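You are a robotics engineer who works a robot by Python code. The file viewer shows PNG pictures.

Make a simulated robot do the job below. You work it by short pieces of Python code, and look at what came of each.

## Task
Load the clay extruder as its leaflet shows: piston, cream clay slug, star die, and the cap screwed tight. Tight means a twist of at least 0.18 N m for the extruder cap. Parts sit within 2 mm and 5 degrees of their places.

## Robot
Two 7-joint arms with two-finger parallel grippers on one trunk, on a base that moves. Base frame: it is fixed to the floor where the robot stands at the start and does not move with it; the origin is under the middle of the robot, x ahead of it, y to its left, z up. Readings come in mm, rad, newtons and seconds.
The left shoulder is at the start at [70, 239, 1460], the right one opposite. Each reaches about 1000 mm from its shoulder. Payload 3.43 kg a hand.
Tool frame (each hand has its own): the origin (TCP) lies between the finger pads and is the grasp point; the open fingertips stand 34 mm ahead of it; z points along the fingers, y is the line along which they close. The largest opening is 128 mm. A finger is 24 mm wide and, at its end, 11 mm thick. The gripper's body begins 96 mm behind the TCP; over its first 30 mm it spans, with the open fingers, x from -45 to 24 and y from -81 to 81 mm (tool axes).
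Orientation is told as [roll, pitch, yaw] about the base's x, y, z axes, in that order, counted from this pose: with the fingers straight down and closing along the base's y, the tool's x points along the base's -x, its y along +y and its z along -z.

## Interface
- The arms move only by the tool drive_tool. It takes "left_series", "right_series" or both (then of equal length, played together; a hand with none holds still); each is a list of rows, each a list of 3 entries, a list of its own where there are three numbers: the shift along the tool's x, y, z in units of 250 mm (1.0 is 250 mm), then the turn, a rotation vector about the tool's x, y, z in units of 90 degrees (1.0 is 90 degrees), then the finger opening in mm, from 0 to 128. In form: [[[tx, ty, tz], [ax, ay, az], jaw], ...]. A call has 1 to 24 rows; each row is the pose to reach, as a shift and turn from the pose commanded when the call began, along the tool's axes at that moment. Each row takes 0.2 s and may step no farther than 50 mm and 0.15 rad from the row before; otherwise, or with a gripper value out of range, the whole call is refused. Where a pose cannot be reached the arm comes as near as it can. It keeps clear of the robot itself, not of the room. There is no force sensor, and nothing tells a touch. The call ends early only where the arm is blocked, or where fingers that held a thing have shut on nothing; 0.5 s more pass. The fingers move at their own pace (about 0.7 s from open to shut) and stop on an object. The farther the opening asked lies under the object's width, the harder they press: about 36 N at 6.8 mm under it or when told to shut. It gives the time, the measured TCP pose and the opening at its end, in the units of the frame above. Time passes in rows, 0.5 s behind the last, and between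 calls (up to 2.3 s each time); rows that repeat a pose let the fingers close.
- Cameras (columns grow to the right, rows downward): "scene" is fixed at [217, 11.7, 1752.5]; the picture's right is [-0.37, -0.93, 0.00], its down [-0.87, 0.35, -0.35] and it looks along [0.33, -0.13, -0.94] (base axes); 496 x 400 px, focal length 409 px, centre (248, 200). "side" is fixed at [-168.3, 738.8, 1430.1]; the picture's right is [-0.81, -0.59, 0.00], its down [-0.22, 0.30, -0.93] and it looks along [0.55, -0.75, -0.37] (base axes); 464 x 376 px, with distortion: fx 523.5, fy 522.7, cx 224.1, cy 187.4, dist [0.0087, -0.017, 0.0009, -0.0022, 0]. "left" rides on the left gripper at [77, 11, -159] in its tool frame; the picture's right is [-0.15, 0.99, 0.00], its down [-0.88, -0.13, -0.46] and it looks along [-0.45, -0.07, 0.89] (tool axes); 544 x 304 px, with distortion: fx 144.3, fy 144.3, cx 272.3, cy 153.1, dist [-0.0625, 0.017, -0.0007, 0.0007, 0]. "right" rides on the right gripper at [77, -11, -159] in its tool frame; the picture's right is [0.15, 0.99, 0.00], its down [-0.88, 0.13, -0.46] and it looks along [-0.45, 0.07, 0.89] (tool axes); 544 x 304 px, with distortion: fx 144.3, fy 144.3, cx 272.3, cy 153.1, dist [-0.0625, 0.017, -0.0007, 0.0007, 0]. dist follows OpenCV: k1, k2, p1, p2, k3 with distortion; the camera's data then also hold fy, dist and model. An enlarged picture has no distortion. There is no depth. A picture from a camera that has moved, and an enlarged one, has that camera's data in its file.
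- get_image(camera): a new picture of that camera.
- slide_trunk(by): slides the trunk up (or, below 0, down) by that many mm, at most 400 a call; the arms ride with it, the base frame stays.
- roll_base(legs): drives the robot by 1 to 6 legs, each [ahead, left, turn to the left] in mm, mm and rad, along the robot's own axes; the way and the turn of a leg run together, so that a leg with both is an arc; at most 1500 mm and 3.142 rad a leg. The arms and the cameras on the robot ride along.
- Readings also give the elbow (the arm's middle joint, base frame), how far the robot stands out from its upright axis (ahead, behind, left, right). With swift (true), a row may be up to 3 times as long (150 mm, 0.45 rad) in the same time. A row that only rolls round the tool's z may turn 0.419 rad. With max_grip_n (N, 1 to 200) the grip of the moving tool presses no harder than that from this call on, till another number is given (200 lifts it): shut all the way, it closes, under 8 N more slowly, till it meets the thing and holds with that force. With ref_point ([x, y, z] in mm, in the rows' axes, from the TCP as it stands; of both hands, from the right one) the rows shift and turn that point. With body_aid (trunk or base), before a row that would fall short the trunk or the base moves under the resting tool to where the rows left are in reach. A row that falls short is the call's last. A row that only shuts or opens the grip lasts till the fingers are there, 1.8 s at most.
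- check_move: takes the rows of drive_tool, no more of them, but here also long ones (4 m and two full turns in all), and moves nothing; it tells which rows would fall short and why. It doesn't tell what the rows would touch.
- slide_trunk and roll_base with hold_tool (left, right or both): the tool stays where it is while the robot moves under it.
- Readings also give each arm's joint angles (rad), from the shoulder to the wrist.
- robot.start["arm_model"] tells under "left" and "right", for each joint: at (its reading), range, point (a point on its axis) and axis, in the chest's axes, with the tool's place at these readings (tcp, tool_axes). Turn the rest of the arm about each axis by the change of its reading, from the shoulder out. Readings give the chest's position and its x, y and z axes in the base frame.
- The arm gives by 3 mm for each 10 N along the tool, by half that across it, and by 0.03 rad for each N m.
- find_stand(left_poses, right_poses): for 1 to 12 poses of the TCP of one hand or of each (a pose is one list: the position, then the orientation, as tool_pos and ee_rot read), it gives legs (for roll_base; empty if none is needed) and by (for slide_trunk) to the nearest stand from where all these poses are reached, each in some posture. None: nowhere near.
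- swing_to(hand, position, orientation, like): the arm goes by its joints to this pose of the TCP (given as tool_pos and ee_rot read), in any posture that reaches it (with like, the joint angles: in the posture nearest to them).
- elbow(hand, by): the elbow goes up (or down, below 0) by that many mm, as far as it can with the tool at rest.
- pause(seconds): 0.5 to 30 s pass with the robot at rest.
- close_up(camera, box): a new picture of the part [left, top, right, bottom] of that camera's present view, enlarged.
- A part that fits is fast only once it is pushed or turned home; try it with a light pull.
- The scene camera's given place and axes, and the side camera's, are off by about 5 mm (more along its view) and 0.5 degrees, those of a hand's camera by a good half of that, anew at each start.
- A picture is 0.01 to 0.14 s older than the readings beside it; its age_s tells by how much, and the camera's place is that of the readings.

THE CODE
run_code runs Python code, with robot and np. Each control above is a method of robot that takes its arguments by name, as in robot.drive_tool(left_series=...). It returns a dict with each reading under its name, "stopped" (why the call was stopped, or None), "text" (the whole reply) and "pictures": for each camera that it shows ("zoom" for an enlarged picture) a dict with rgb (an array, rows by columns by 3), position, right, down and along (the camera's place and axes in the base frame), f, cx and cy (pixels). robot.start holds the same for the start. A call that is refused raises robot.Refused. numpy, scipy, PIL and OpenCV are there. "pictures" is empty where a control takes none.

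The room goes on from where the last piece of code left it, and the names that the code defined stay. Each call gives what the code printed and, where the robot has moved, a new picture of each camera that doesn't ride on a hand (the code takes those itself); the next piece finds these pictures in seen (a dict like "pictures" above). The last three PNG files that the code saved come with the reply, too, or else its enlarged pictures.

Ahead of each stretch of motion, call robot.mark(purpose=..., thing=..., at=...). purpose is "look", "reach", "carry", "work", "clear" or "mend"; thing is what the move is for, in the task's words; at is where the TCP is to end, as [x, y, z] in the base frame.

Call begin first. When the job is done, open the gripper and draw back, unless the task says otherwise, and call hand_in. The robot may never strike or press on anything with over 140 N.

Request:
begin()

```text
The code runs in /workdir/runs/start0.
clock: 0.0
left_tool_pos: [590.0, 127.8, 1168.9]
left_ee_rot: [0.001, 0.001, -0.001]
left_opening: 127.9
left_joint angles: [1.267, 0.529, -1.281, 1.808, -1.801, 1.756, -1.922]
left_elbow: [439.5, 429.2, 1351.8]
right_tool_pos: [752.4, -239.7, 1101.2]
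right_ee_rot: [0.001, 0.002, -0.002]
right_opening: 128.1
right_joint angles: [0.915, 0.021, -0.038, 1.107, 0.047, -2.018, 0.028]
right_elbow: [426.7, -248.1, 1225.2]
trunk travel left (down, up): [-940.0, 0.0]
robot x, y, heading: [-1.0, 2.1, 0.002]
stands out: [798.0, 299.0, 505.0, 320.0]
chest position: [7.7, 0.7, 1459.4]
chest axes: [[1.0, 0.0, -0.0049], [0.0, 1.0, -0.0003], [0.0049, 0.0003, 1.0]]
at 0 s; pictures: scene, side
```

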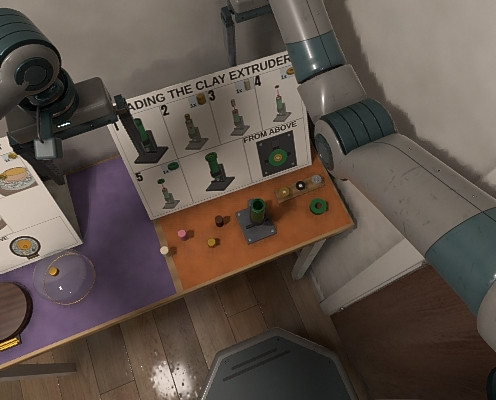

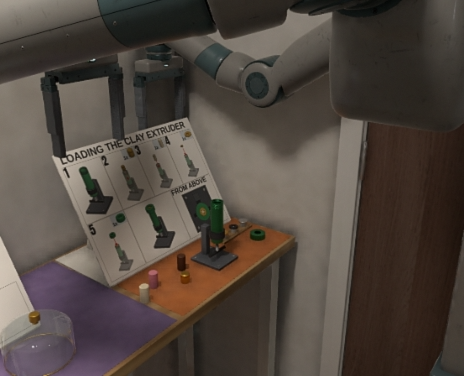

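```python
from PIL import Image
import cv2, json
def save(p,name,scale=1):
    im=Image.fromarray(np.asarray(p['rgb']).astype(np.uint8))
    if scale!=1: im=im.resize((int(im.width*scale),int(im.height*scale)),Image.LANCZOS)
    im.save(name)
def zoom(cam,box,name=None):
    r=robot.close_up(camera=cam,box=box)
    p=r['pictures']['zoom']
    if name: save(p,name)
    return p
z1=zoom('scene',[105,50,315,220],'a.png')
z2=zoom('scene',[150,165,340,270],'b.png')
z3=zoom('side',[120,180,290,320],'c.png')
print({k:(v if k!='rgb' else v.shape) for k,v in z1.items()})
print(robot.start.keys())
print(robot.start['arm_model'])
```

```text
{'position': array([ 217. ,   11.7, 1752.5]), 'right': array([-0.3738, -0.9275,  0.    ]), 'down': array([-0.8673,  0.3495, -0.3546]), 'along': array([ 0.3289, -0.1325, -0.935 ]), 'f': 961.7, 'cx': 337.4, 'cy': 352.9, 'age_s': 0.023, 'rgb': (400, 496, 3)}
dict_keys(['stopped', 'text', 'clock', 'left_tool_pos', 'left_ee_rot', 'left_opening', 'left_joint angles', 'left_elbow', 'right_tool_pos', 'right_ee_rot', 'right_opening', 'right_joint angles', 'right_elbow', 'trunk travel left (down, up)', 'robot x, y, heading', 'stands out', 'chest position', 'chest axes', 'pictures', 'arm_model'])
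{'left': {'at': [1.26659, 0.52866, -1.28107, 1.80868, -1.8017, 1.75545, -1.92161], 'range': [[-1.15192, 2.96706], [-0.40143, 2.56563], [-2.56563, 2.56563], [0.03491, 2.51327], [-2.86234, 2.86234], [-2.00713, 2.00713], [-3.00197, 3.00197]], 'point': [[62.9, 162.8, 0.7], [62.9, 239.0, 0.8], [168.9, 303.8, -32.0], [434.2, 428.1, -104.0], [500.8, 338.3, -91.0], [577.7, 127.0, -48.4], [578.2, 127.0, -103.4]], 'axis': [[0.0, -1.0, -0.0003], [0.295, -0.0003, 0.9555], [-0.8251, -0.5045, 0.2545], [-0.145, -0.2463, -0.9583], [-0.3362, 0.9231, -0.1864], [0.939, 0.3437, 0.0084], [-0.0089, -0.0002, 1.0]], 'slides': [False, False, False, False, False, False, False], 'tcp': [579.8, 127.0, -284.4], 'tool_axes': [[-1.0, 0.0, -0.0089], [0.0, 1.0, 0.0002], [0.0089, 0.0002, -1.0]]}, 'right': {'at': [0.9149, 0.02007, -0.0384, 1.10724, 0.04747, -2.01778, 0.0281], 'range': [[-1.15192, 2.96706], [-0.40143, 2.56563], [-2.56563, 2.56563], [0.03491, 2.51327], [-2.86234, 2.86234], [-2.00713, 2.00713], [-3.00197, 3.00197]], 'point': [[62.9, -163.7, 0.6], [62.9, -239.9, 0.6], [165.1, -242.4, -77.3], [423.4, -247.2, -233.0], [534.5, -245.6, -215.0], [740.0, -239.8, -114.4], [740.4, -239.8, -169.4]], 'axis': [[0.0, -1.0, -0.0003], [-0.606, 0.0002, -0.7954], [0.7953, -0.0199, -0.6059], [0.0073, -0.9991, 0.0424], [0.8979, 0.0252, 0.4396], [0.0282, -0.9996, -0.0002], [0.0082, 0.0004, -1.0]], 'slides': [False, False, False, False, False, False, False], 'tcp': [741.9, -239.7, -350.4], 'tool_axes': [[-1.0, -0.0001, -0.0082], [-0.0001, 1.0, 0.0004], [0.0082, 0.0004, -1.0]]}}
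at 0 s; pictures: a.png, b.png, c.png
```

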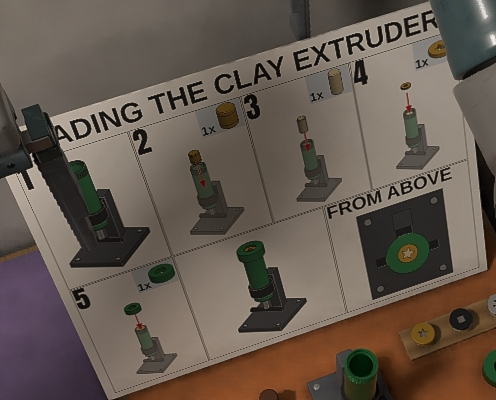

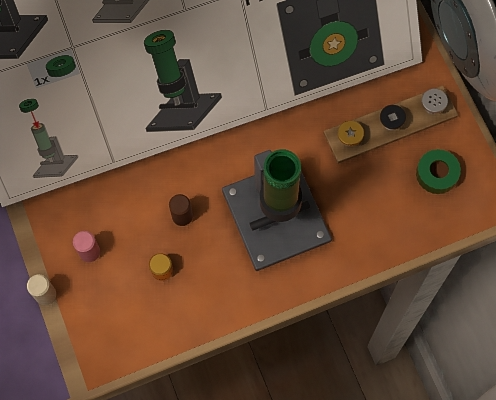

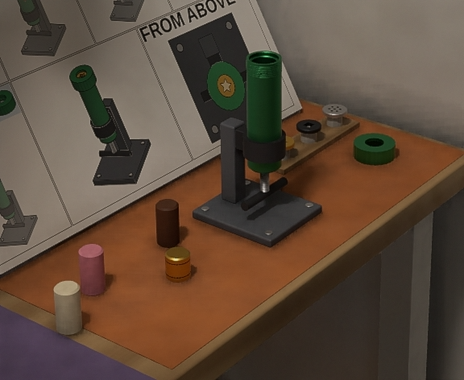

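```python
def zz(cam,box,name,s=2):
    p=zoom(cam,box); save(p,name,s); return p
z1=zz('scene',[155,85,235,155],'a.png')
z2=zz('scene',[215,62,305,140],'b.png')
z3=zz('scene',[235,115,315,185],'c.png')
```

```text
at 0 s; pictures: a.png, b.png, c.png
```

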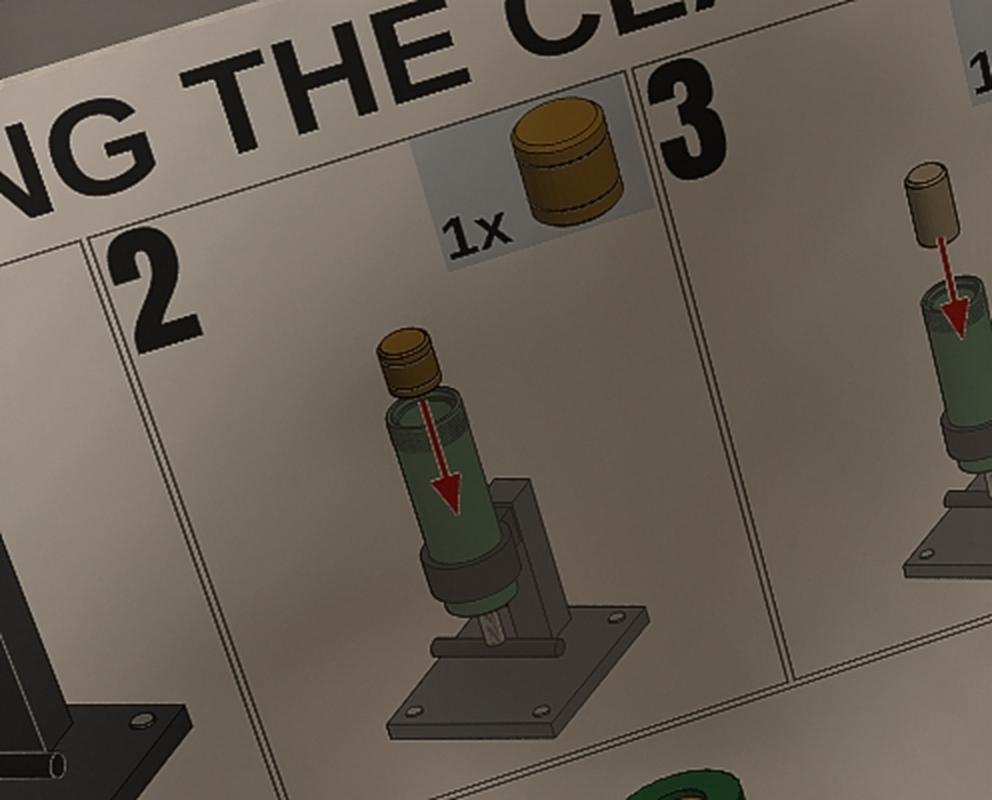

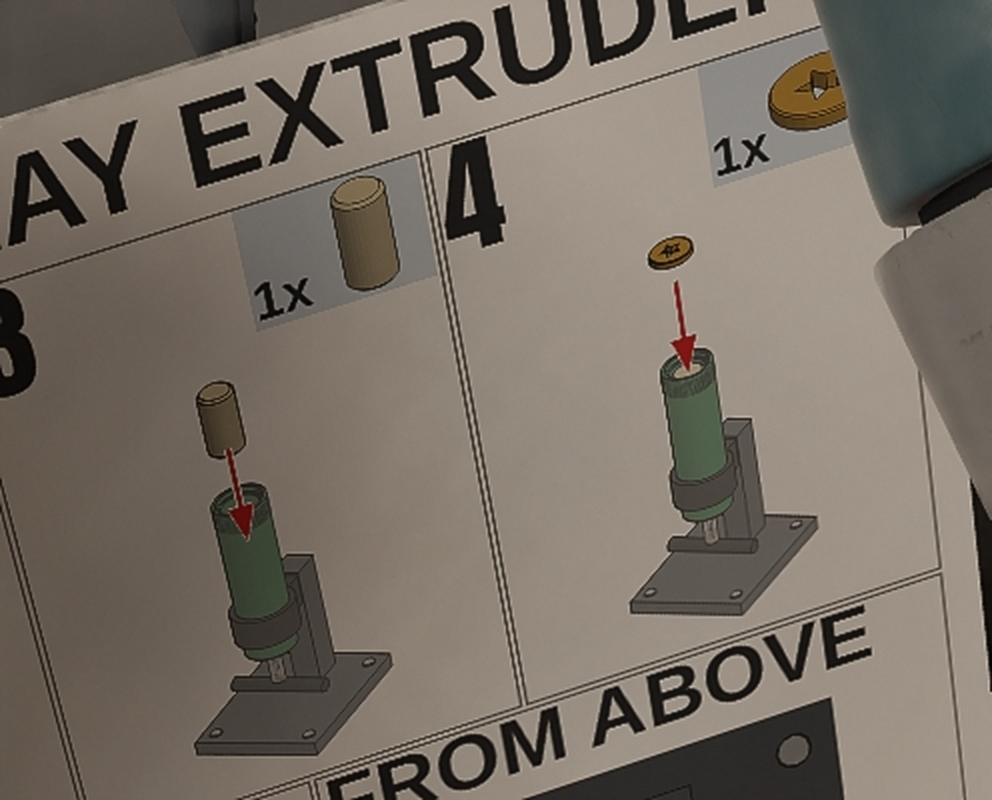

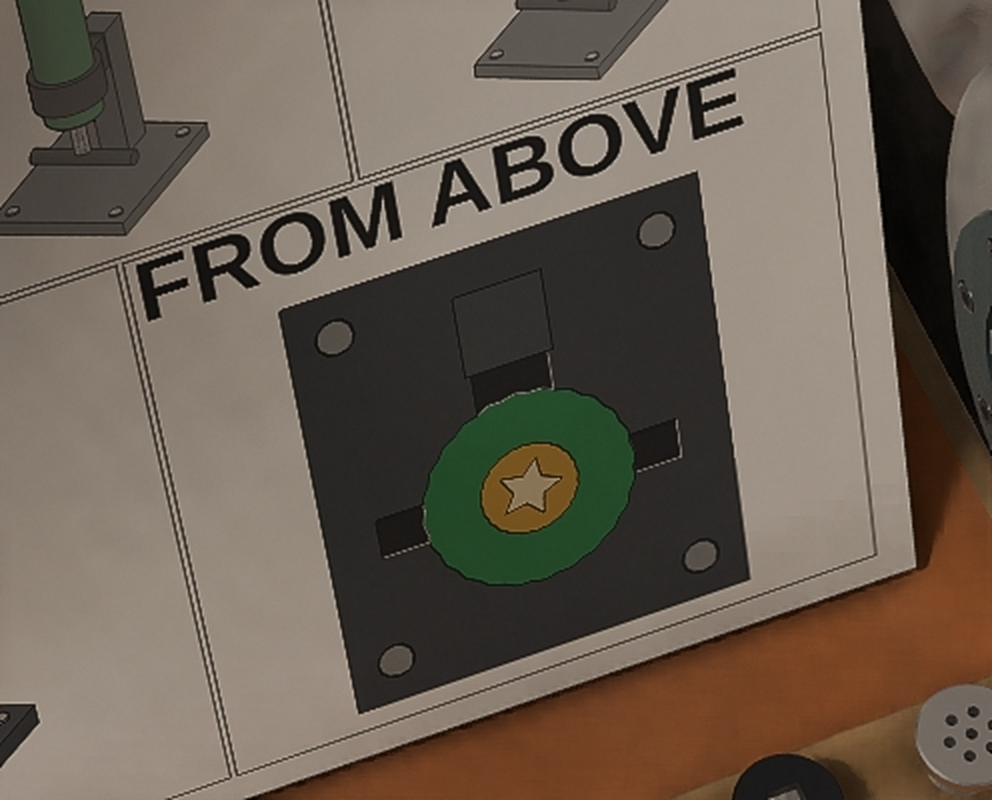

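```python
zA=zz('scene',[225,180,305,245],'a.png')
zB=zz('scene',[268,165,338,222],'b.png')
zC=zz('scene',[153,205,233,268],'c.png')
```

```text
at 0 s; pictures: a.png, b.png, c.png
```

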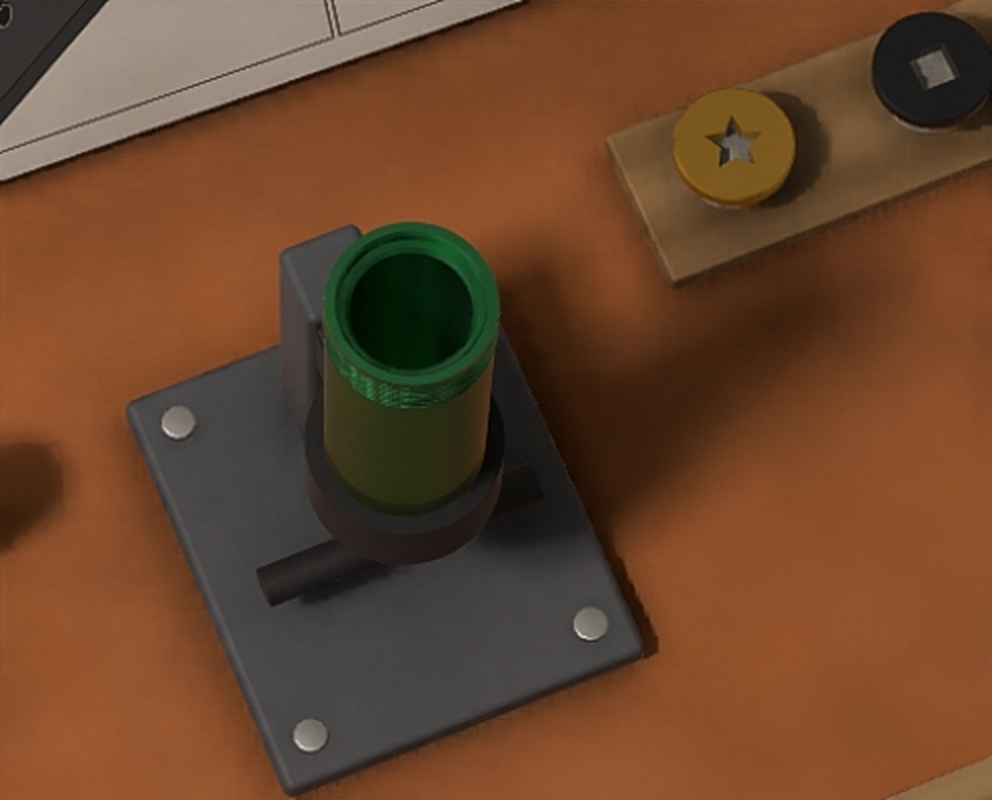

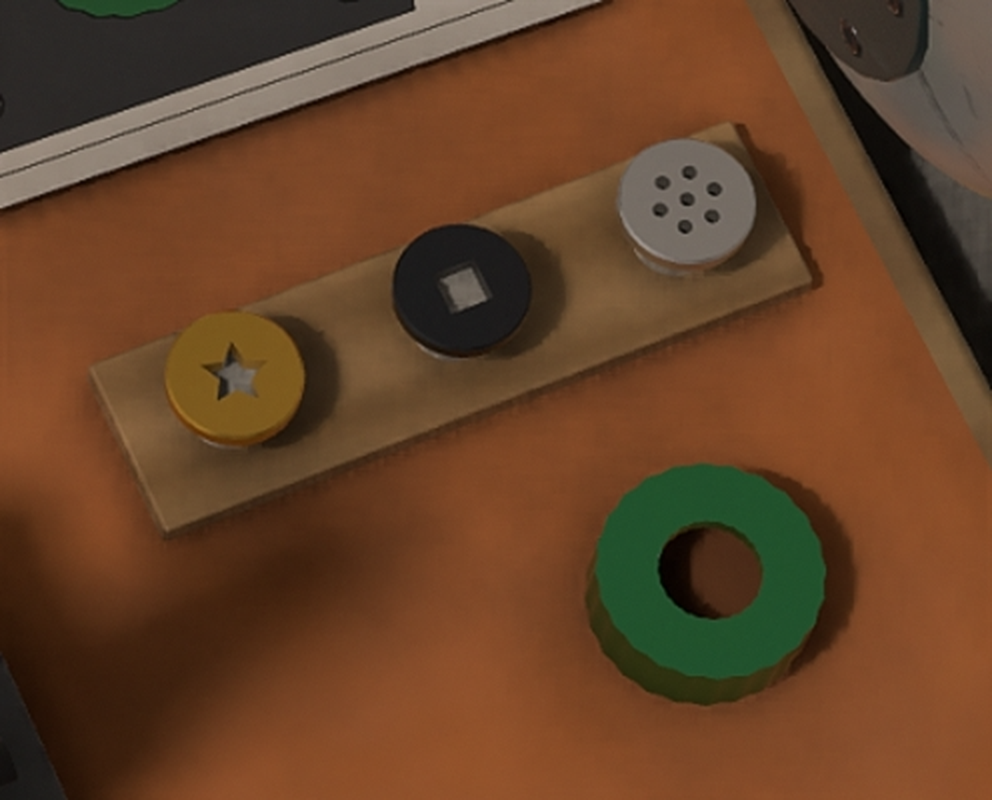

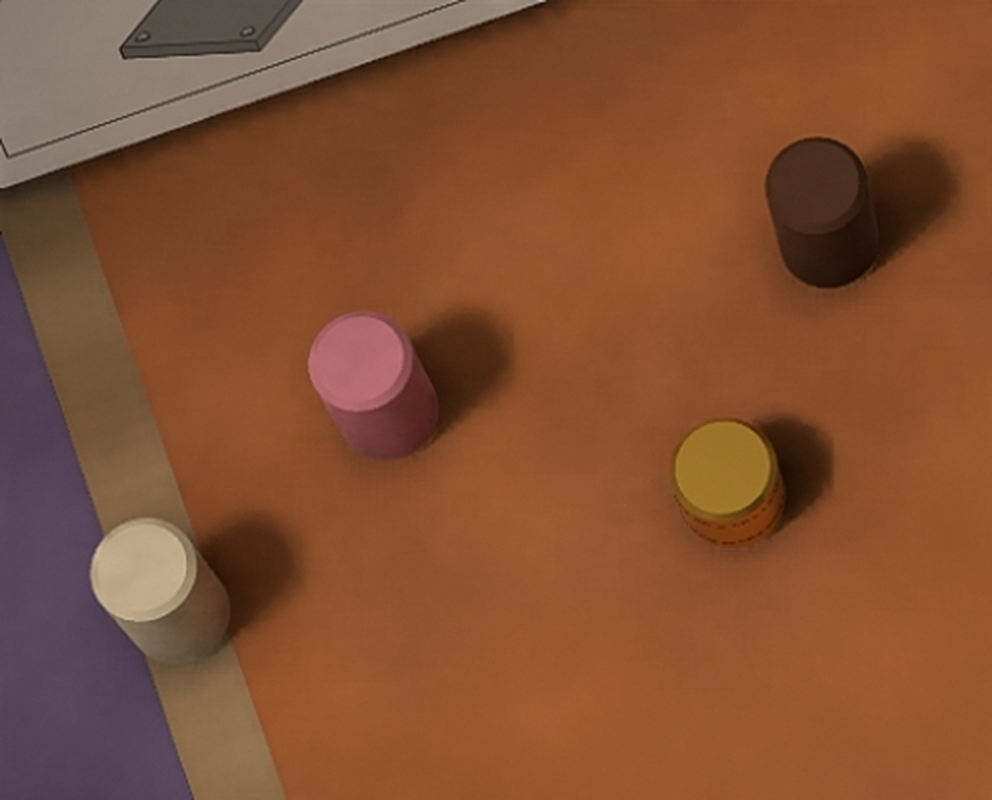

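```python
sA=zz('side',[180,192,260,272],'a.png')
sB=zz('side',[210,200,280,255],'b.png')
sC=zz('side',[130,245,205,310],'c.png')
```

```text
at 0 s; pictures: a.png, b.png, c.png
```

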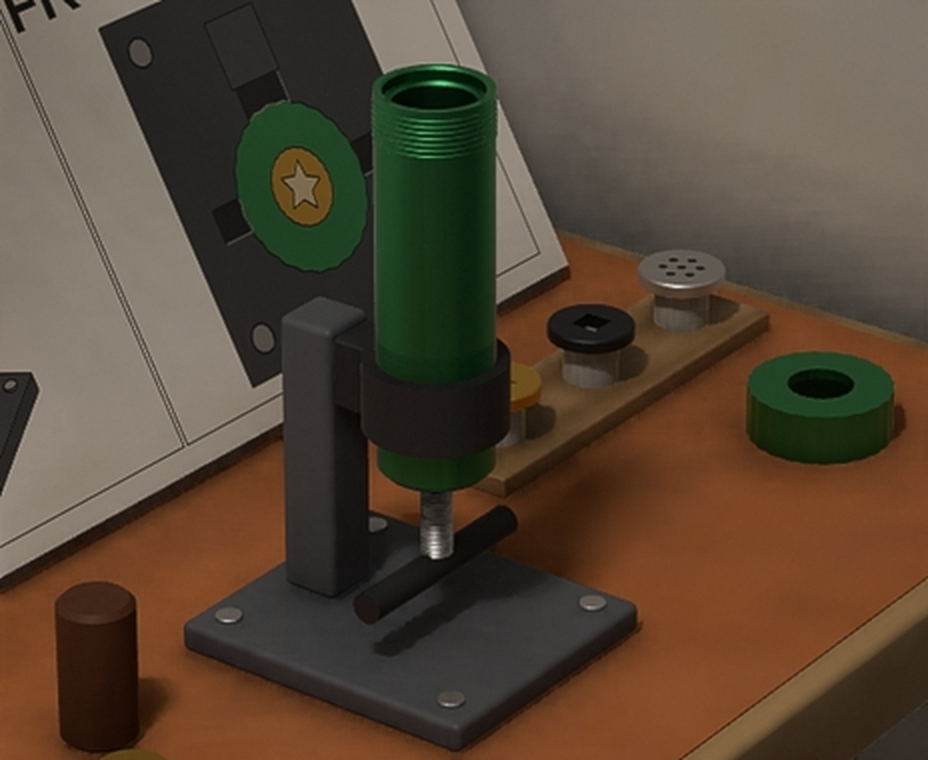

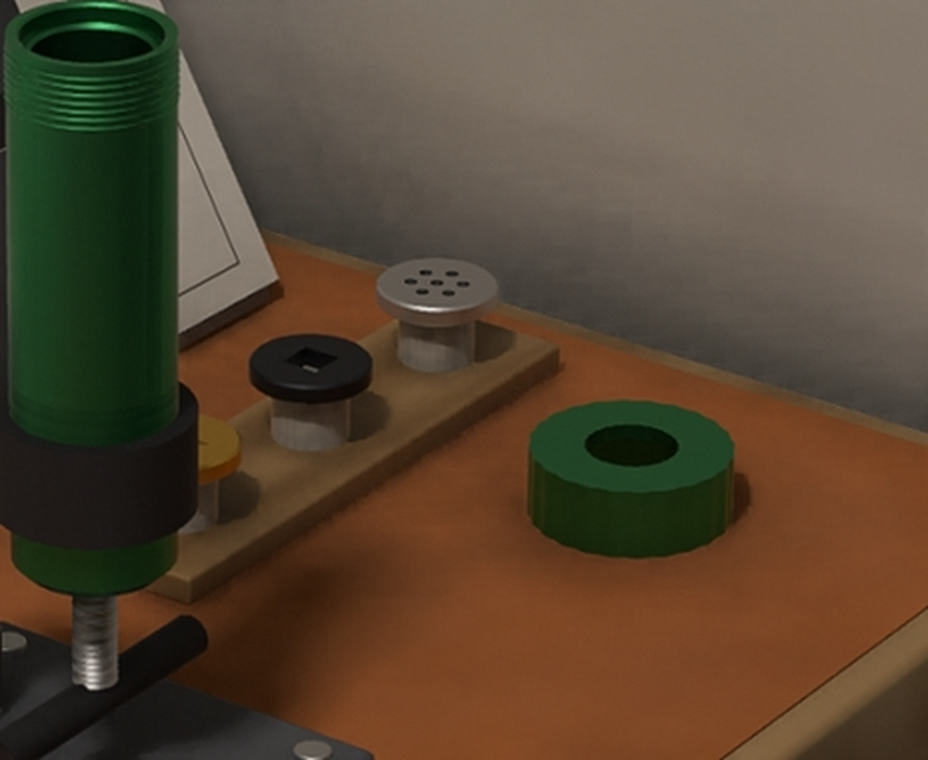

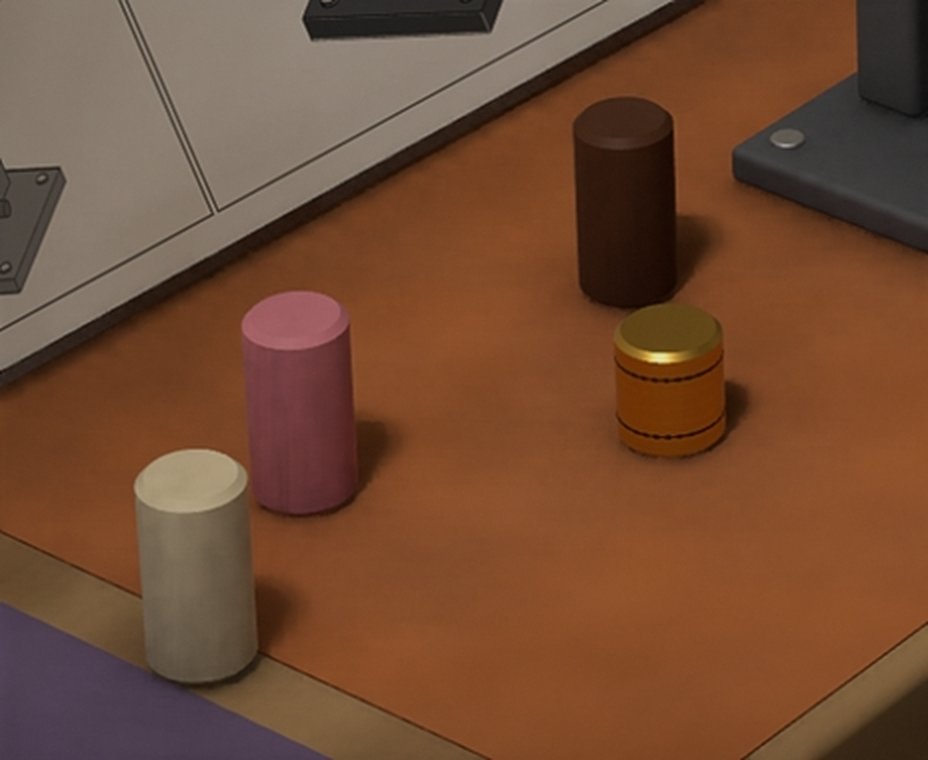

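```python
def ray(p,u,v,s=1):
    u=u/s; v=v/s
    fx=p['f']; fy=p.get('fy',fx)
    if p.get('dist') is not None:
        K=np.array([[fx,0,p['cx']],[0,fy,p['cy']],[0,0,1.]])
        xy=cv2.undistortPointsIter(np.array([[[u,v]]],float),K,np.array(p['dist'],float),None,None,(3,100,1e-9))[0,0]
    else: xy=[(u-p['cx'])/fx,(v-p['cy'])/fy]
    d=np.array(p['along'])+xy[0]*np.array(p['right'])+xy[1]*np.array(p['down'])
    return np.array(p['position'],float),d/np.linalg.norm(d)
def proj(p,X,s=1):
    X=np.atleast_2d(X)-np.array(p['position'])
    x=X@np.array(p['right']);y=X@np.array(p['down']);z=X@np.array(p['along'])
    x=x/z;y=y/z
    if p.get('dist') is not None:
        k1,k2,p1,p2,k3=p['dist'];r2=x*x+y*y;g=1+k1*r2+k2*r2**2+k3*r2**3
        x,y=x*g+2*p1*x*y+p2*(r2+2*x*x),y*g+p1*(r2+2*y*y)+2*p2*x*y
    return np.stack([x*p['f']+p['cx'],y*p.get('fy',p['f'])+p['cy']],-1)*s
def tri(*rays):
    A=np.zeros((3,3));b=np.zeros(3)
    for o,d in rays:
        M=np.eye(3)-np.outer(d,d);A+=M;b+=M@o
    X=np.linalg.solve(A,b)
    return X,[round(float(np.linalg.norm(np.cross(X-o,d))),2) for o,d in rays]
def onz(r,z):
    o,d=r;return o+d*(z-o[2])/d[2]
np.set_printoptions(precision=3,suppress=True)
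pairs={'barrel':(ray(zA,411,304,2),ray(sA,433,89,2)),
'piston':(ray(zC,723,467,2),ray(sC,668,328,2)),
'cream':(ray(zC,142,568,2),ray(sC,191,477,2)),
'pink':(ray(zC,359,360,2),ray(sC,296,316,2)),
'brown':(ray(zC,816,183,2),ray(sC,623,120,2)),
'cap':(ray(zB,711,571,2),ray(sB,632,445,2)),
'black':(ray(zB,463,287,2),ray(sB,311,360,2)),
'silver':(ray(zB,687,199,2),ray(sB,437,283,2)),
'b1':(ray(zA,178,422,2),ray(sA,229,614,2)),
'b2':(ray(zA,310,735,2),ray(sA,451,698,2)),
'b3':(ray(zA,590,623,2),ray(sA,592,601,2)),
'rackc':(ray(zB,166,531,2),ray(sB,190,580,2)),
'rackd':(ray(zB,812,281,2),ray(sB,559,350,2)),
}
for k,v in pairs.items(): print(k,*tri(*v))
L=robot.get_image(camera='left')['pictures']['left'];R=robot.get_image(camera='right')['pictures']['right']
save(L,'a.png',2);save(R,'b.png',2)
print({k:(v if k!='rgb' else v.shape) for k,v in L.items()})
```

```text
barrel [ 475.716 -112.899  973.422] [2.0, 2.0]
piston [474.899   0.688 845.411] [2.81, 2.81]
cream [492.725 104.717 859.608] [3.18, 3.18]
pink [514.68   55.832 860.18 ] [3.0, 3.0]
brown [515.04  -33.803 860.106] [2.64, 2.64]
cap [ 463.99  -266.776  838.629] [1.67, 1.67]
black [ 524.693 -247.09   846.696] [1.88, 1.88]
silver [ 524.915 -289.795  846.871] [1.59, 1.59]
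b1 [516.757 -84.243 833.385] [2.52, 2.52]
b2 [449.456 -84.627 833.001] [2.36, 2.36]
b3 [ 449.683 -142.312  833.297] [2.17, 2.17]
rackc [ 508.168 -185.585  830.173] [2.07, 2.07]
rackd [ 508.518 -309.153  829.446] [1.58, 1.58]
{'position': array([ 514.6,  139.9, 1329.5]), 'right': array([0.146, 0.989, 0.   ]), 'down': array([ 0.881, -0.13 ,  0.455]), 'along': array([ 0.45 , -0.066, -0.89 ]), 'f': 144.3, 'cx': 272.3, 'cy': 153.1, 'fy': 144.3, 'dist': array([-0.062,  0.017, -0.001,  0.001,  0.   ]), 'model': 'radial', 'age_s': 0.042, 'rgb': (304, 544, 3)}
at 0 s; pictures: a.png, b.png
```

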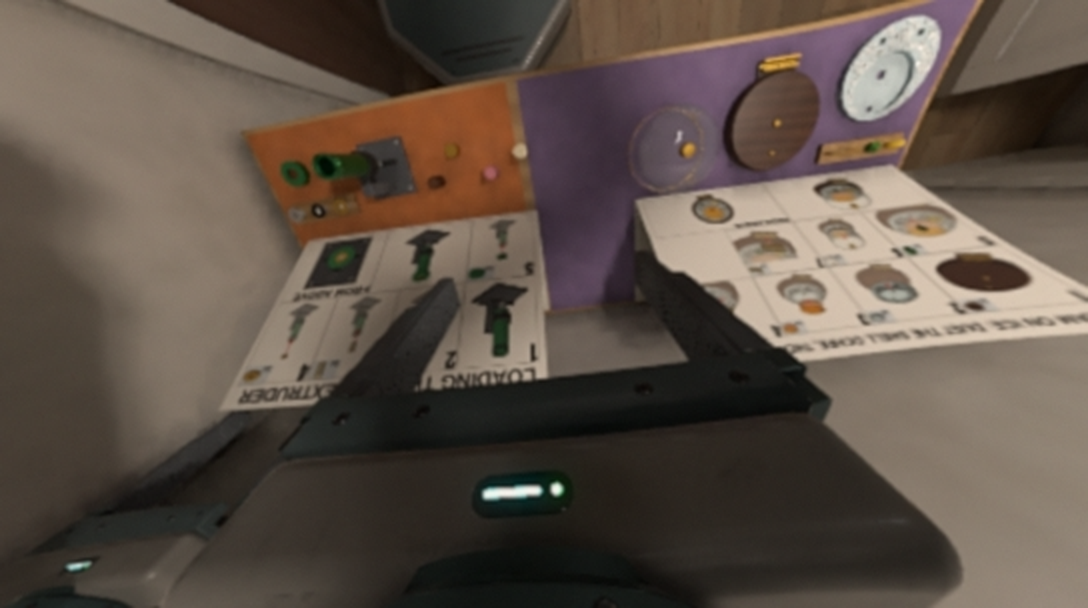

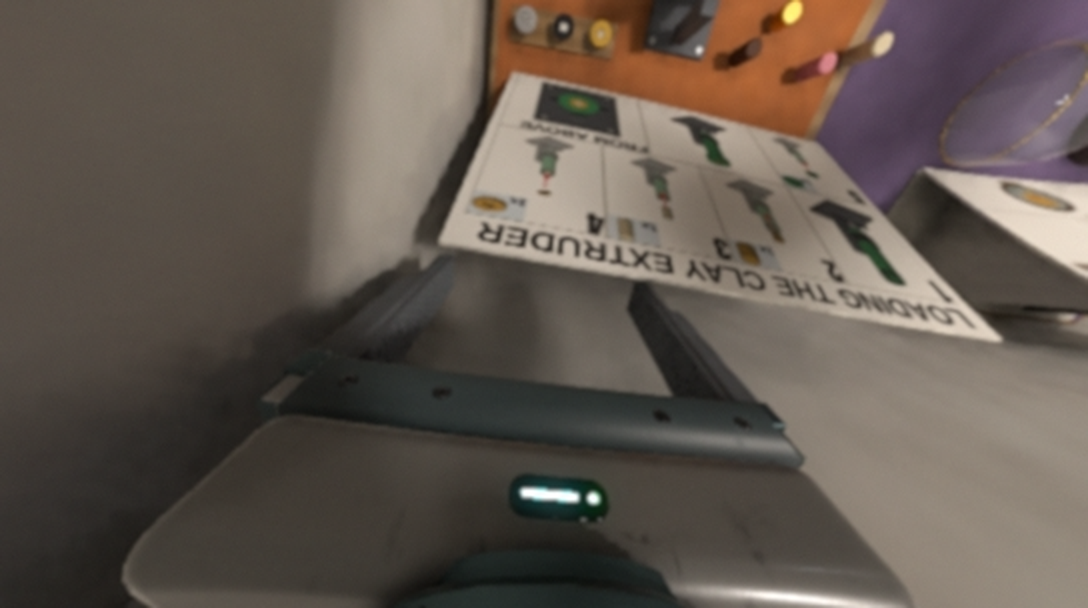

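```python
lA=zz('left',[130,60,220,115],'a.png')
lB=zz('left',[190,55,280,110],'b.png')
rA=zz('right',[245,0,365,60],'c.png')
print(lA['f'],lA['rgb'].shape,rA['f'])
```

```text
739.0 (307, 544, 3) 619.3
at 0 s; pictures: a.png, b.png, c.png
```

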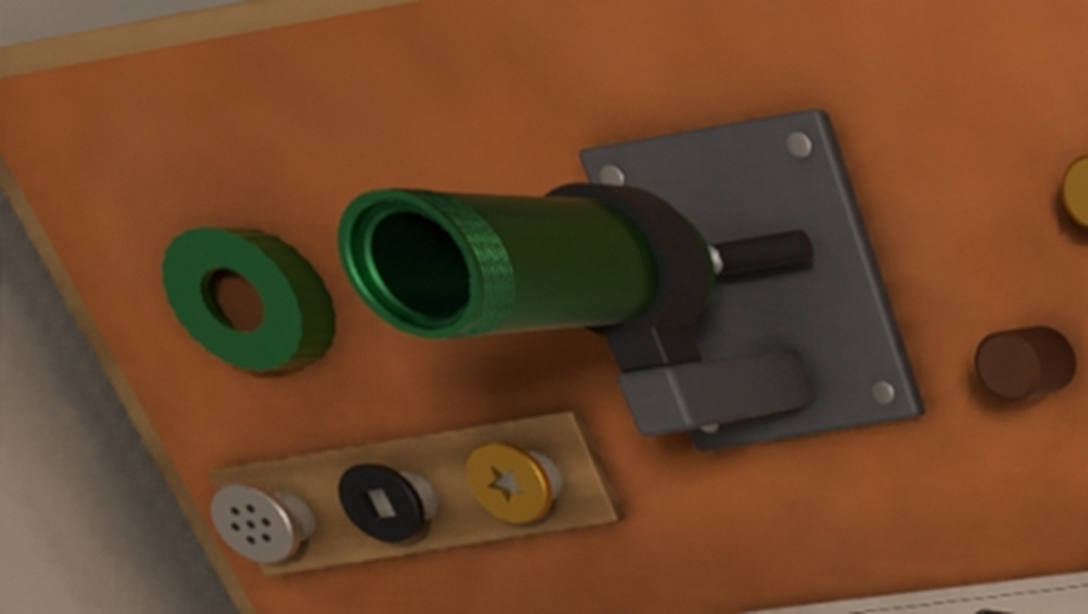

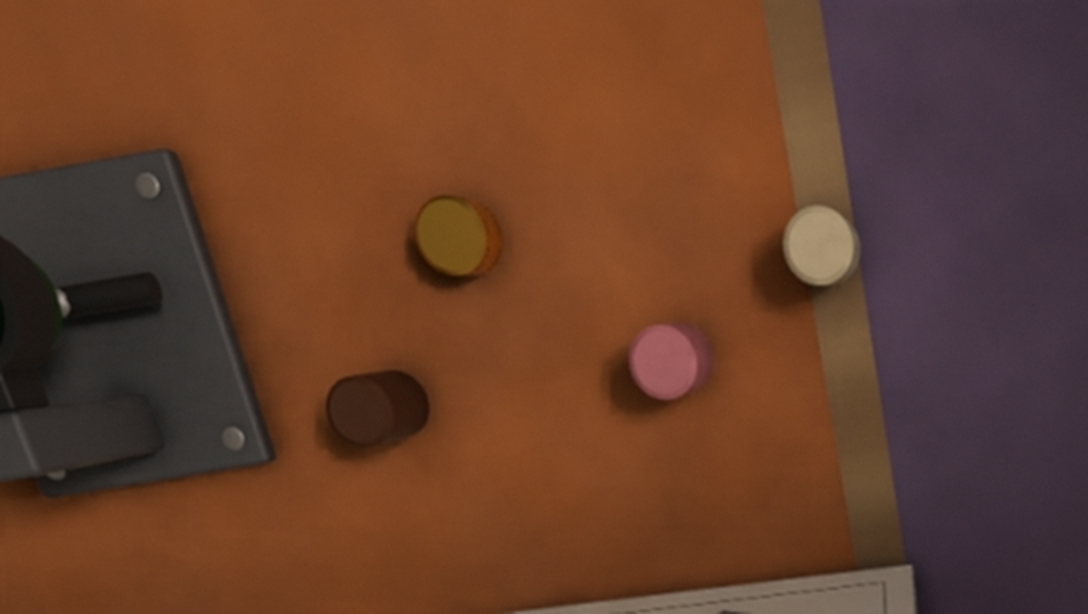

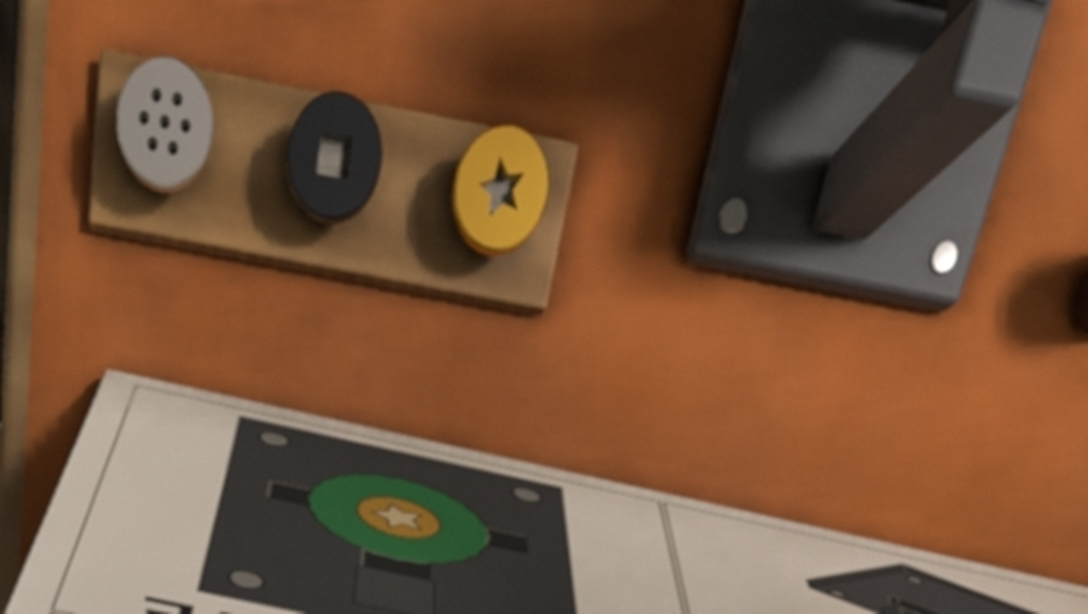

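```python
from scipy.optimize import least_squares
from scipy.spatial.transform import Rotation as Rot
OBS=[]
def add(cam,p,d,s=2,sig=1.0):
    for k,(u,v) in d.items(): OBS.append((cam,p,k,u/s,v/s,sig))
add('scene',zA,dict(barrel=(411,304),b1=(178,422),b2=(310,735),b3=(590,623),star=(735,144)))
add('scene',zB,dict(cap=(711,571),black=(463,287),silver=(687,199),star=(235,375),rackc=(166,531),rackd=(812,281)))
add('scene',zC,dict(piston=(723,467),cream=(142,568),pink=(359,360),brown=(816,183)))
add('side',sA,dict(barrel=(433,89),b1=(229,614),b2=(451,698),b3=(592,601)))
add('side',sB,dict(cap=(632,445),black=(311,360),silver=(437,283),rackc=(190,580),rackd=(559,350)))
add('side',sC,dict(piston=(668,328),cream=(191,477),pink=(296,316),brown=(623,120)))
add('left',lA,dict(barrel=(412,262),cap=(233,299),silver=(251,524),black=(378,503),star=(505,482),b2=(799,144),b3=(611,176),b1=(883,392),rackc=(573,412)))
add('left',lB,dict(b2=(147,185),b1=(233,438),piston=(451,235),brown=(361,409),pink=(663,361),cream=(819,244)))
add('right',rA,dict(silver=(165,122),black=(335,154),star=(502,186),b1=(944,256),rackc=(578,146),rackd=(103,52)))
CAMS=['scene','side','left','right']
def corr(p,c):
    M=np.stack([p['right'],p['down'],p['along']],1)
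    U,_,Vt=np.linalg.svd(M);M=U@Vt
    q=dict(p);q['position']=np.array(p['position'])+M@c[:3]
    M2=M@Rot.from_rotvec(c[3:]).as_matrix()
    q['right'],q['down'],q['along']=M2.T
    return q
def bundle(verbose=True):
    global CC,PT
    names=sorted({o[2] for o in OBS})
    X0=[tri(*[ray(o[1],o[3],o[4]) for o in OBS if o[2]==n])[0] for n in names]
    def res(x):
        c=x[:24].reshape(4,6);X=x[24:].reshape(-1,3);r=[]
        cache={}
        for cam,p,k,u,v,sig in OBS:
            if id(p) not in cache: cache[id(p)]=corr(p,c[CAMS.index(cam)])
            r+=list((proj(cache[id(p)],X[names.index(k)])[0]-[u,v])/sig)
        for i in range(4):
            s=np.array([3,3,5,.005,.005,.005])*(1 if i<2 else .55)
            r+=list(c[i]/s)
        return np.array(r)
    sol=least_squares(res,np.r_[np.zeros(24),np.ravel(X0)],x_scale='jac')
    CC={n:sol.x[6*i:6*i+6] for i,n in enumerate(CAMS)}
    PT={n:sol.x[24+3*i:27+3*i] for i,n in enumerate(names)}
    cov=np.linalg.inv(sol.jac.T@sol.jac);sd=np.sqrt(np.diag(cov))
    if verbose:
        for n in CAMS: print(n,CC[n][:3],np.degrees(CC[n][3:]))
        for i,n in enumerate(names): print(n,PT[n],sd[24+3*i:27+3*i])
        r=sol.fun[:-24].reshape(-1,2);print('rms',np.sqrt((r**2).mean()),[(OBS[i][0],OBS[i][2],r[i]) for i in np.argsort(-np.abs(r).max(1))[:4]])
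bundle()
S0=robot.start['pictures']
sc=corr(S0['scene'],CC['scene']);sd_=corr(S0['side'],CC['side']);Lc=corr(L,CC['left']);Rc=corr(R,CC['right'])
print('leaf top right',tri(ray(sd_,188,117),ray(Lc,220,410,2),ray(Rc,438,245,2)))
print('leaf top left',tri(ray(sd_,52,157),ray(Rc,1001,341,2)))
print('leaf bottom right',tri(ray(sc,312,164),ray(Lc,308,240,2),ray(Rc,513,72,2)))
print('leaf bottom left',tri(ray(sc,152,220),ray(Lc,538,211,2),ray(sd_,110,286)))
print('table fr',tri(ray(sc,356,226),ray(Lc,243,132,2),ray(sd_,296,236)))
```

```text
scene [-0.846 -1.132 -2.425] [ 0.198 -0.146  0.323]
side [0.298 0.36  0.576] [-0.183 -0.091 -0.033]
left [0.263 0.542 0.977] [-0.051  0.047 -0.112]
right [-0.114 -0.923 -0.751] [ 0.071 -0.052  0.   ]
b1 [522.34  -84.599 827.325] [1.571 1.447 2.86 ]
b2 [454.304 -84.74  827.197] [1.583 1.445 2.822]
b3 [ 454.292 -142.709  827.422] [1.605 1.517 2.895]
barrel [ 480.59  -113.605  968.077] [1.46  1.377 2.43 ]
black [ 530.403 -249.137  839.506] [1.597 1.71  3.028]
brown [520.458 -33.67  854.379] [1.549 1.405 2.737]
cap [ 468.928 -268.431  831.716] [1.643 1.778 3.059]
cream [498.067 105.802 854.664] [1.558 1.461 2.633]
pink [520.353  56.425 854.781] [1.555 1.419 2.678]
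piston [480.069   1.215 839.866] [1.557 1.411 2.712]
rackc [ 513.83  -186.757  823.189] [1.595 1.582 2.98 ]
rackd [ 514.064 -311.573  821.964] [1.644 1.915 3.195]
silver [ 530.683 -292.349  839.415] [1.614 1.84  3.104]
star [ 530.212 -205.917  839.867] [1.581 1.6   2.975]
rms 0.24636159528207754 [('left', 'rackc', array([-0.715,  0.099])), ('left', 'b1', array([ 0.144, -0.675])), ('left', 'brown', array([-0.609,  0.591])), ('left', 'b2', array([ 0.568, -0.365]))]
leaf top right (array([ 729.677, -311.682, 1081.673]), [2.38, 1.56, 1.56])
leaf top left (array([ 740.679,  113.947, 1083.307]), [1.93, 1.93])
leaf bottom right (array([ 577.16 , -304.453,  824.356]), [0.85, 1.8, 1.07])
leaf bottom left (array([590.422, 115.744, 823.908]), [2.21, 2.19, 0.69])
table fr (array([ 394.836, -334.499,  814.099]), [2.42, 3.15, 2.38])
at 0 s; pictures: none, as the robot has not moved
```

```python
def rect(p,C,half=25,res=16,z=None,grid=True):
    # top view: image up = +x, image right = -y
    n=int(2*half*res);a=(np.arange(n)+.5)/res-half
    U,V=np.meshgrid(a,a)
    X=np.stack([C[0]-V,C[1]-U,np.full_like(U,C[2] if z is None else z)],-1).reshape(-1,3)
    uv=proj(p,X).reshape(n,n,2).astype(np.float32)-0.5
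    im=cv2.remap(np.ascontiguousarray(p['rgb']).astype(np.uint8),uv[...,0],uv[...,1],cv2.INTER_CUBIC)
    im=(255*(im/255.)**0.7).astype(np.uint8)
    if grid:
        for k in range(-int(half),int(half)+1):
            t=int((k+half)*res);l=8 if k%5==0 else 3
            cv2.line(im,(t,n//2-l),(t,n//2+l),(0,255,255),1);cv2.line(im,(n//2-l,t),(n//2+l,t),(0,255,255),1)
    return im
c=lambda p,cam:corr(p,CC[cam])
ims=[rect(c(zA,'scene'),PT['barrel'],25,10),rect(c(zC,'scene'),PT['piston'],25,10),rect(c(zC,'scene'),PT['cream'],25,10),rect(c(zB,'scene'),PT['star'],25,10),rect(c(zB,'scene'),PT['cap'],25,10),rect(c(lA,'left'),PT['barrel'],25,10)]
Image.fromarray(np.vstack([np.hstack(ims[:3]),np.hstack(ims[3:])])).save('a.png')
def vrect(p,C,hw=25,z0=-45,z1=10,res=10):
    d=C-p['position'];d[2]=0;d/=np.linalg.norm(d);r=np.array([d[1],-d[0],0])
    a=(np.arange(int(2*hw*res))+.5)/res-hw;b=z1-(np.arange(int((z1-z0)*res))+.5)/res
    U,V=np.meshgrid(a,b);X=C+U[...,None]*r+V[...,None]*np.array([0,0,1.])
    uv=proj(p,X.reshape(-1,3)).reshape(*U.shape,2).astype(np.float32)-0.5
    im=cv2.remap(np.ascontiguousarray(p['rgb']).astype(np.uint8),uv[...,0],uv[...,1],cv2.INTER_CUBIC)
    im=(255*(im/255.)**0.7).astype(np.uint8)
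    cx=int(hw*res);cy=int(z1*res)
    for k in range(-int(hw),int(hw)+1):
        t=int((k+hw)*res);l=8 if k%5==0 else 3;cv2.line(im,(t,cy-l),(t,cy+l),(0,255,255),1)
    for k in range(int(z0),int(z1)+1):
        t=int((z1-k)*res);l=8 if k%5==0 else 3;cv2.line(im,(cx-l,t),(cx+l,t),(0,255,255),1)
    return im
ims=[vrect(c(sA,'side'),PT['barrel']),vrect(c(sC,'side'),PT['piston']),vrect(c(sC,'side'),PT['cream']),vrect(c(sB,'side'),PT['black']),vrect(c(sB,'side'),PT['cap']),vrect(c(sB,'side'),PT['star'])]
Image.fromarray(np.vstack([np.hstack(ims[:3]),np.hstack(ims[3:])])).save('b.png')
```

```text
at 0 s; pictures: a.png, b.png
```

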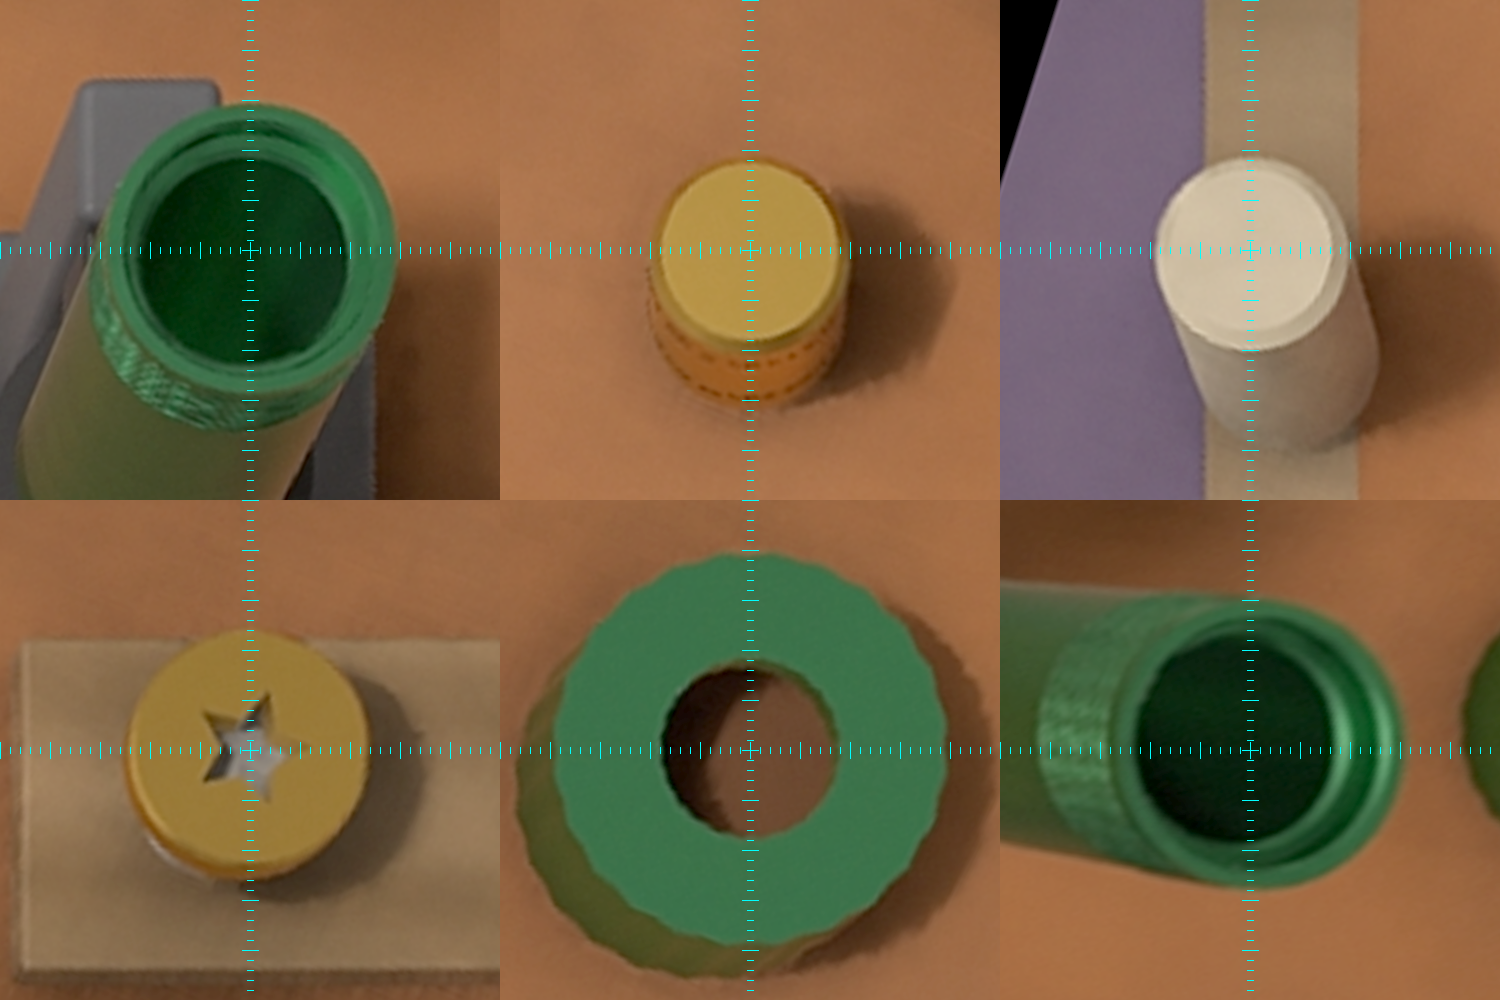

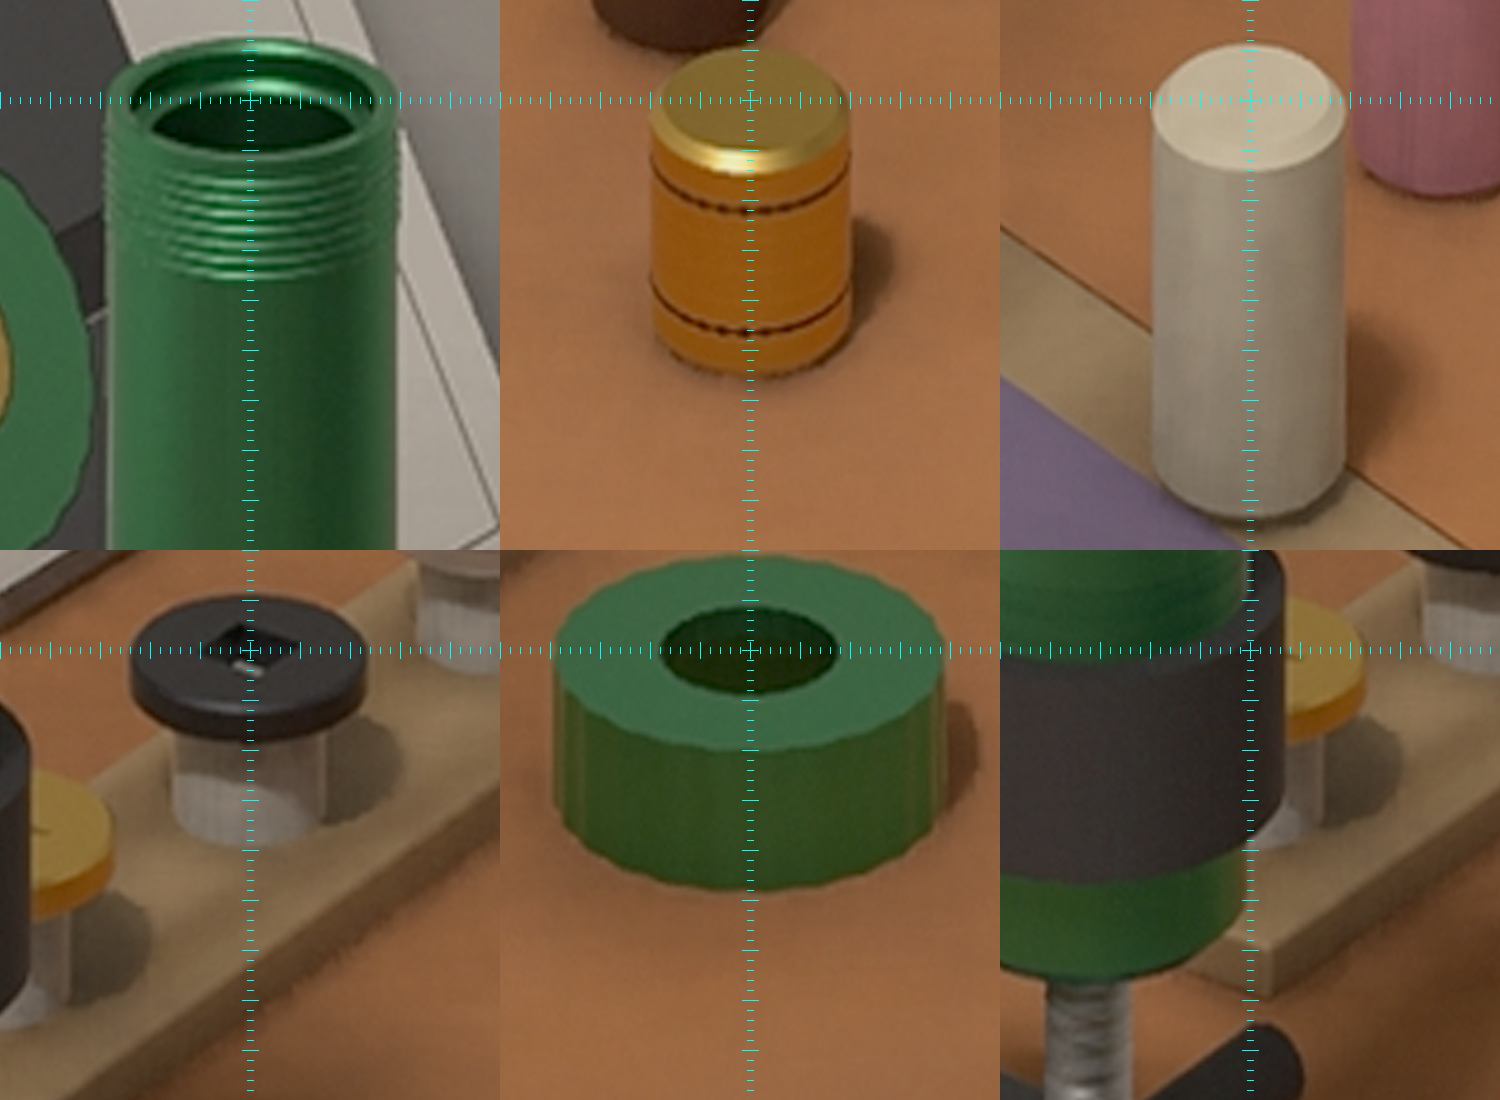

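```python
w1=zz('scene',[280,190,440,330],'a.png')
f1=zz('side',[30,40,200,175],'b.png')
f2=zz('right',[190,100,360,200],'c.png')
r=robot.check_move(right_series=[[[0,0,-50/250],[0,0,0],60],[[272/250,241/250,-50/250],[0,0,0],60],[[272/250,241/250,230/250],[0,0,0],60]])
print(r)
print(robot.find_stand(right_poses=[[480,1,865,0,0,0],[498,106,875,0,0,0],[480,-113,1060,0,0,0],[530,-206,870,0,0,0],[469,-268,855,0,0,0]])['text'])
```

```text
{'stopped': None, 'text': 'every row is in reach', 'every row is in reach': '', 'pictures': {}}
legs: []
by: -100.0
at 0 s; pictures: scene, side, a.png, b.png, c.png
```

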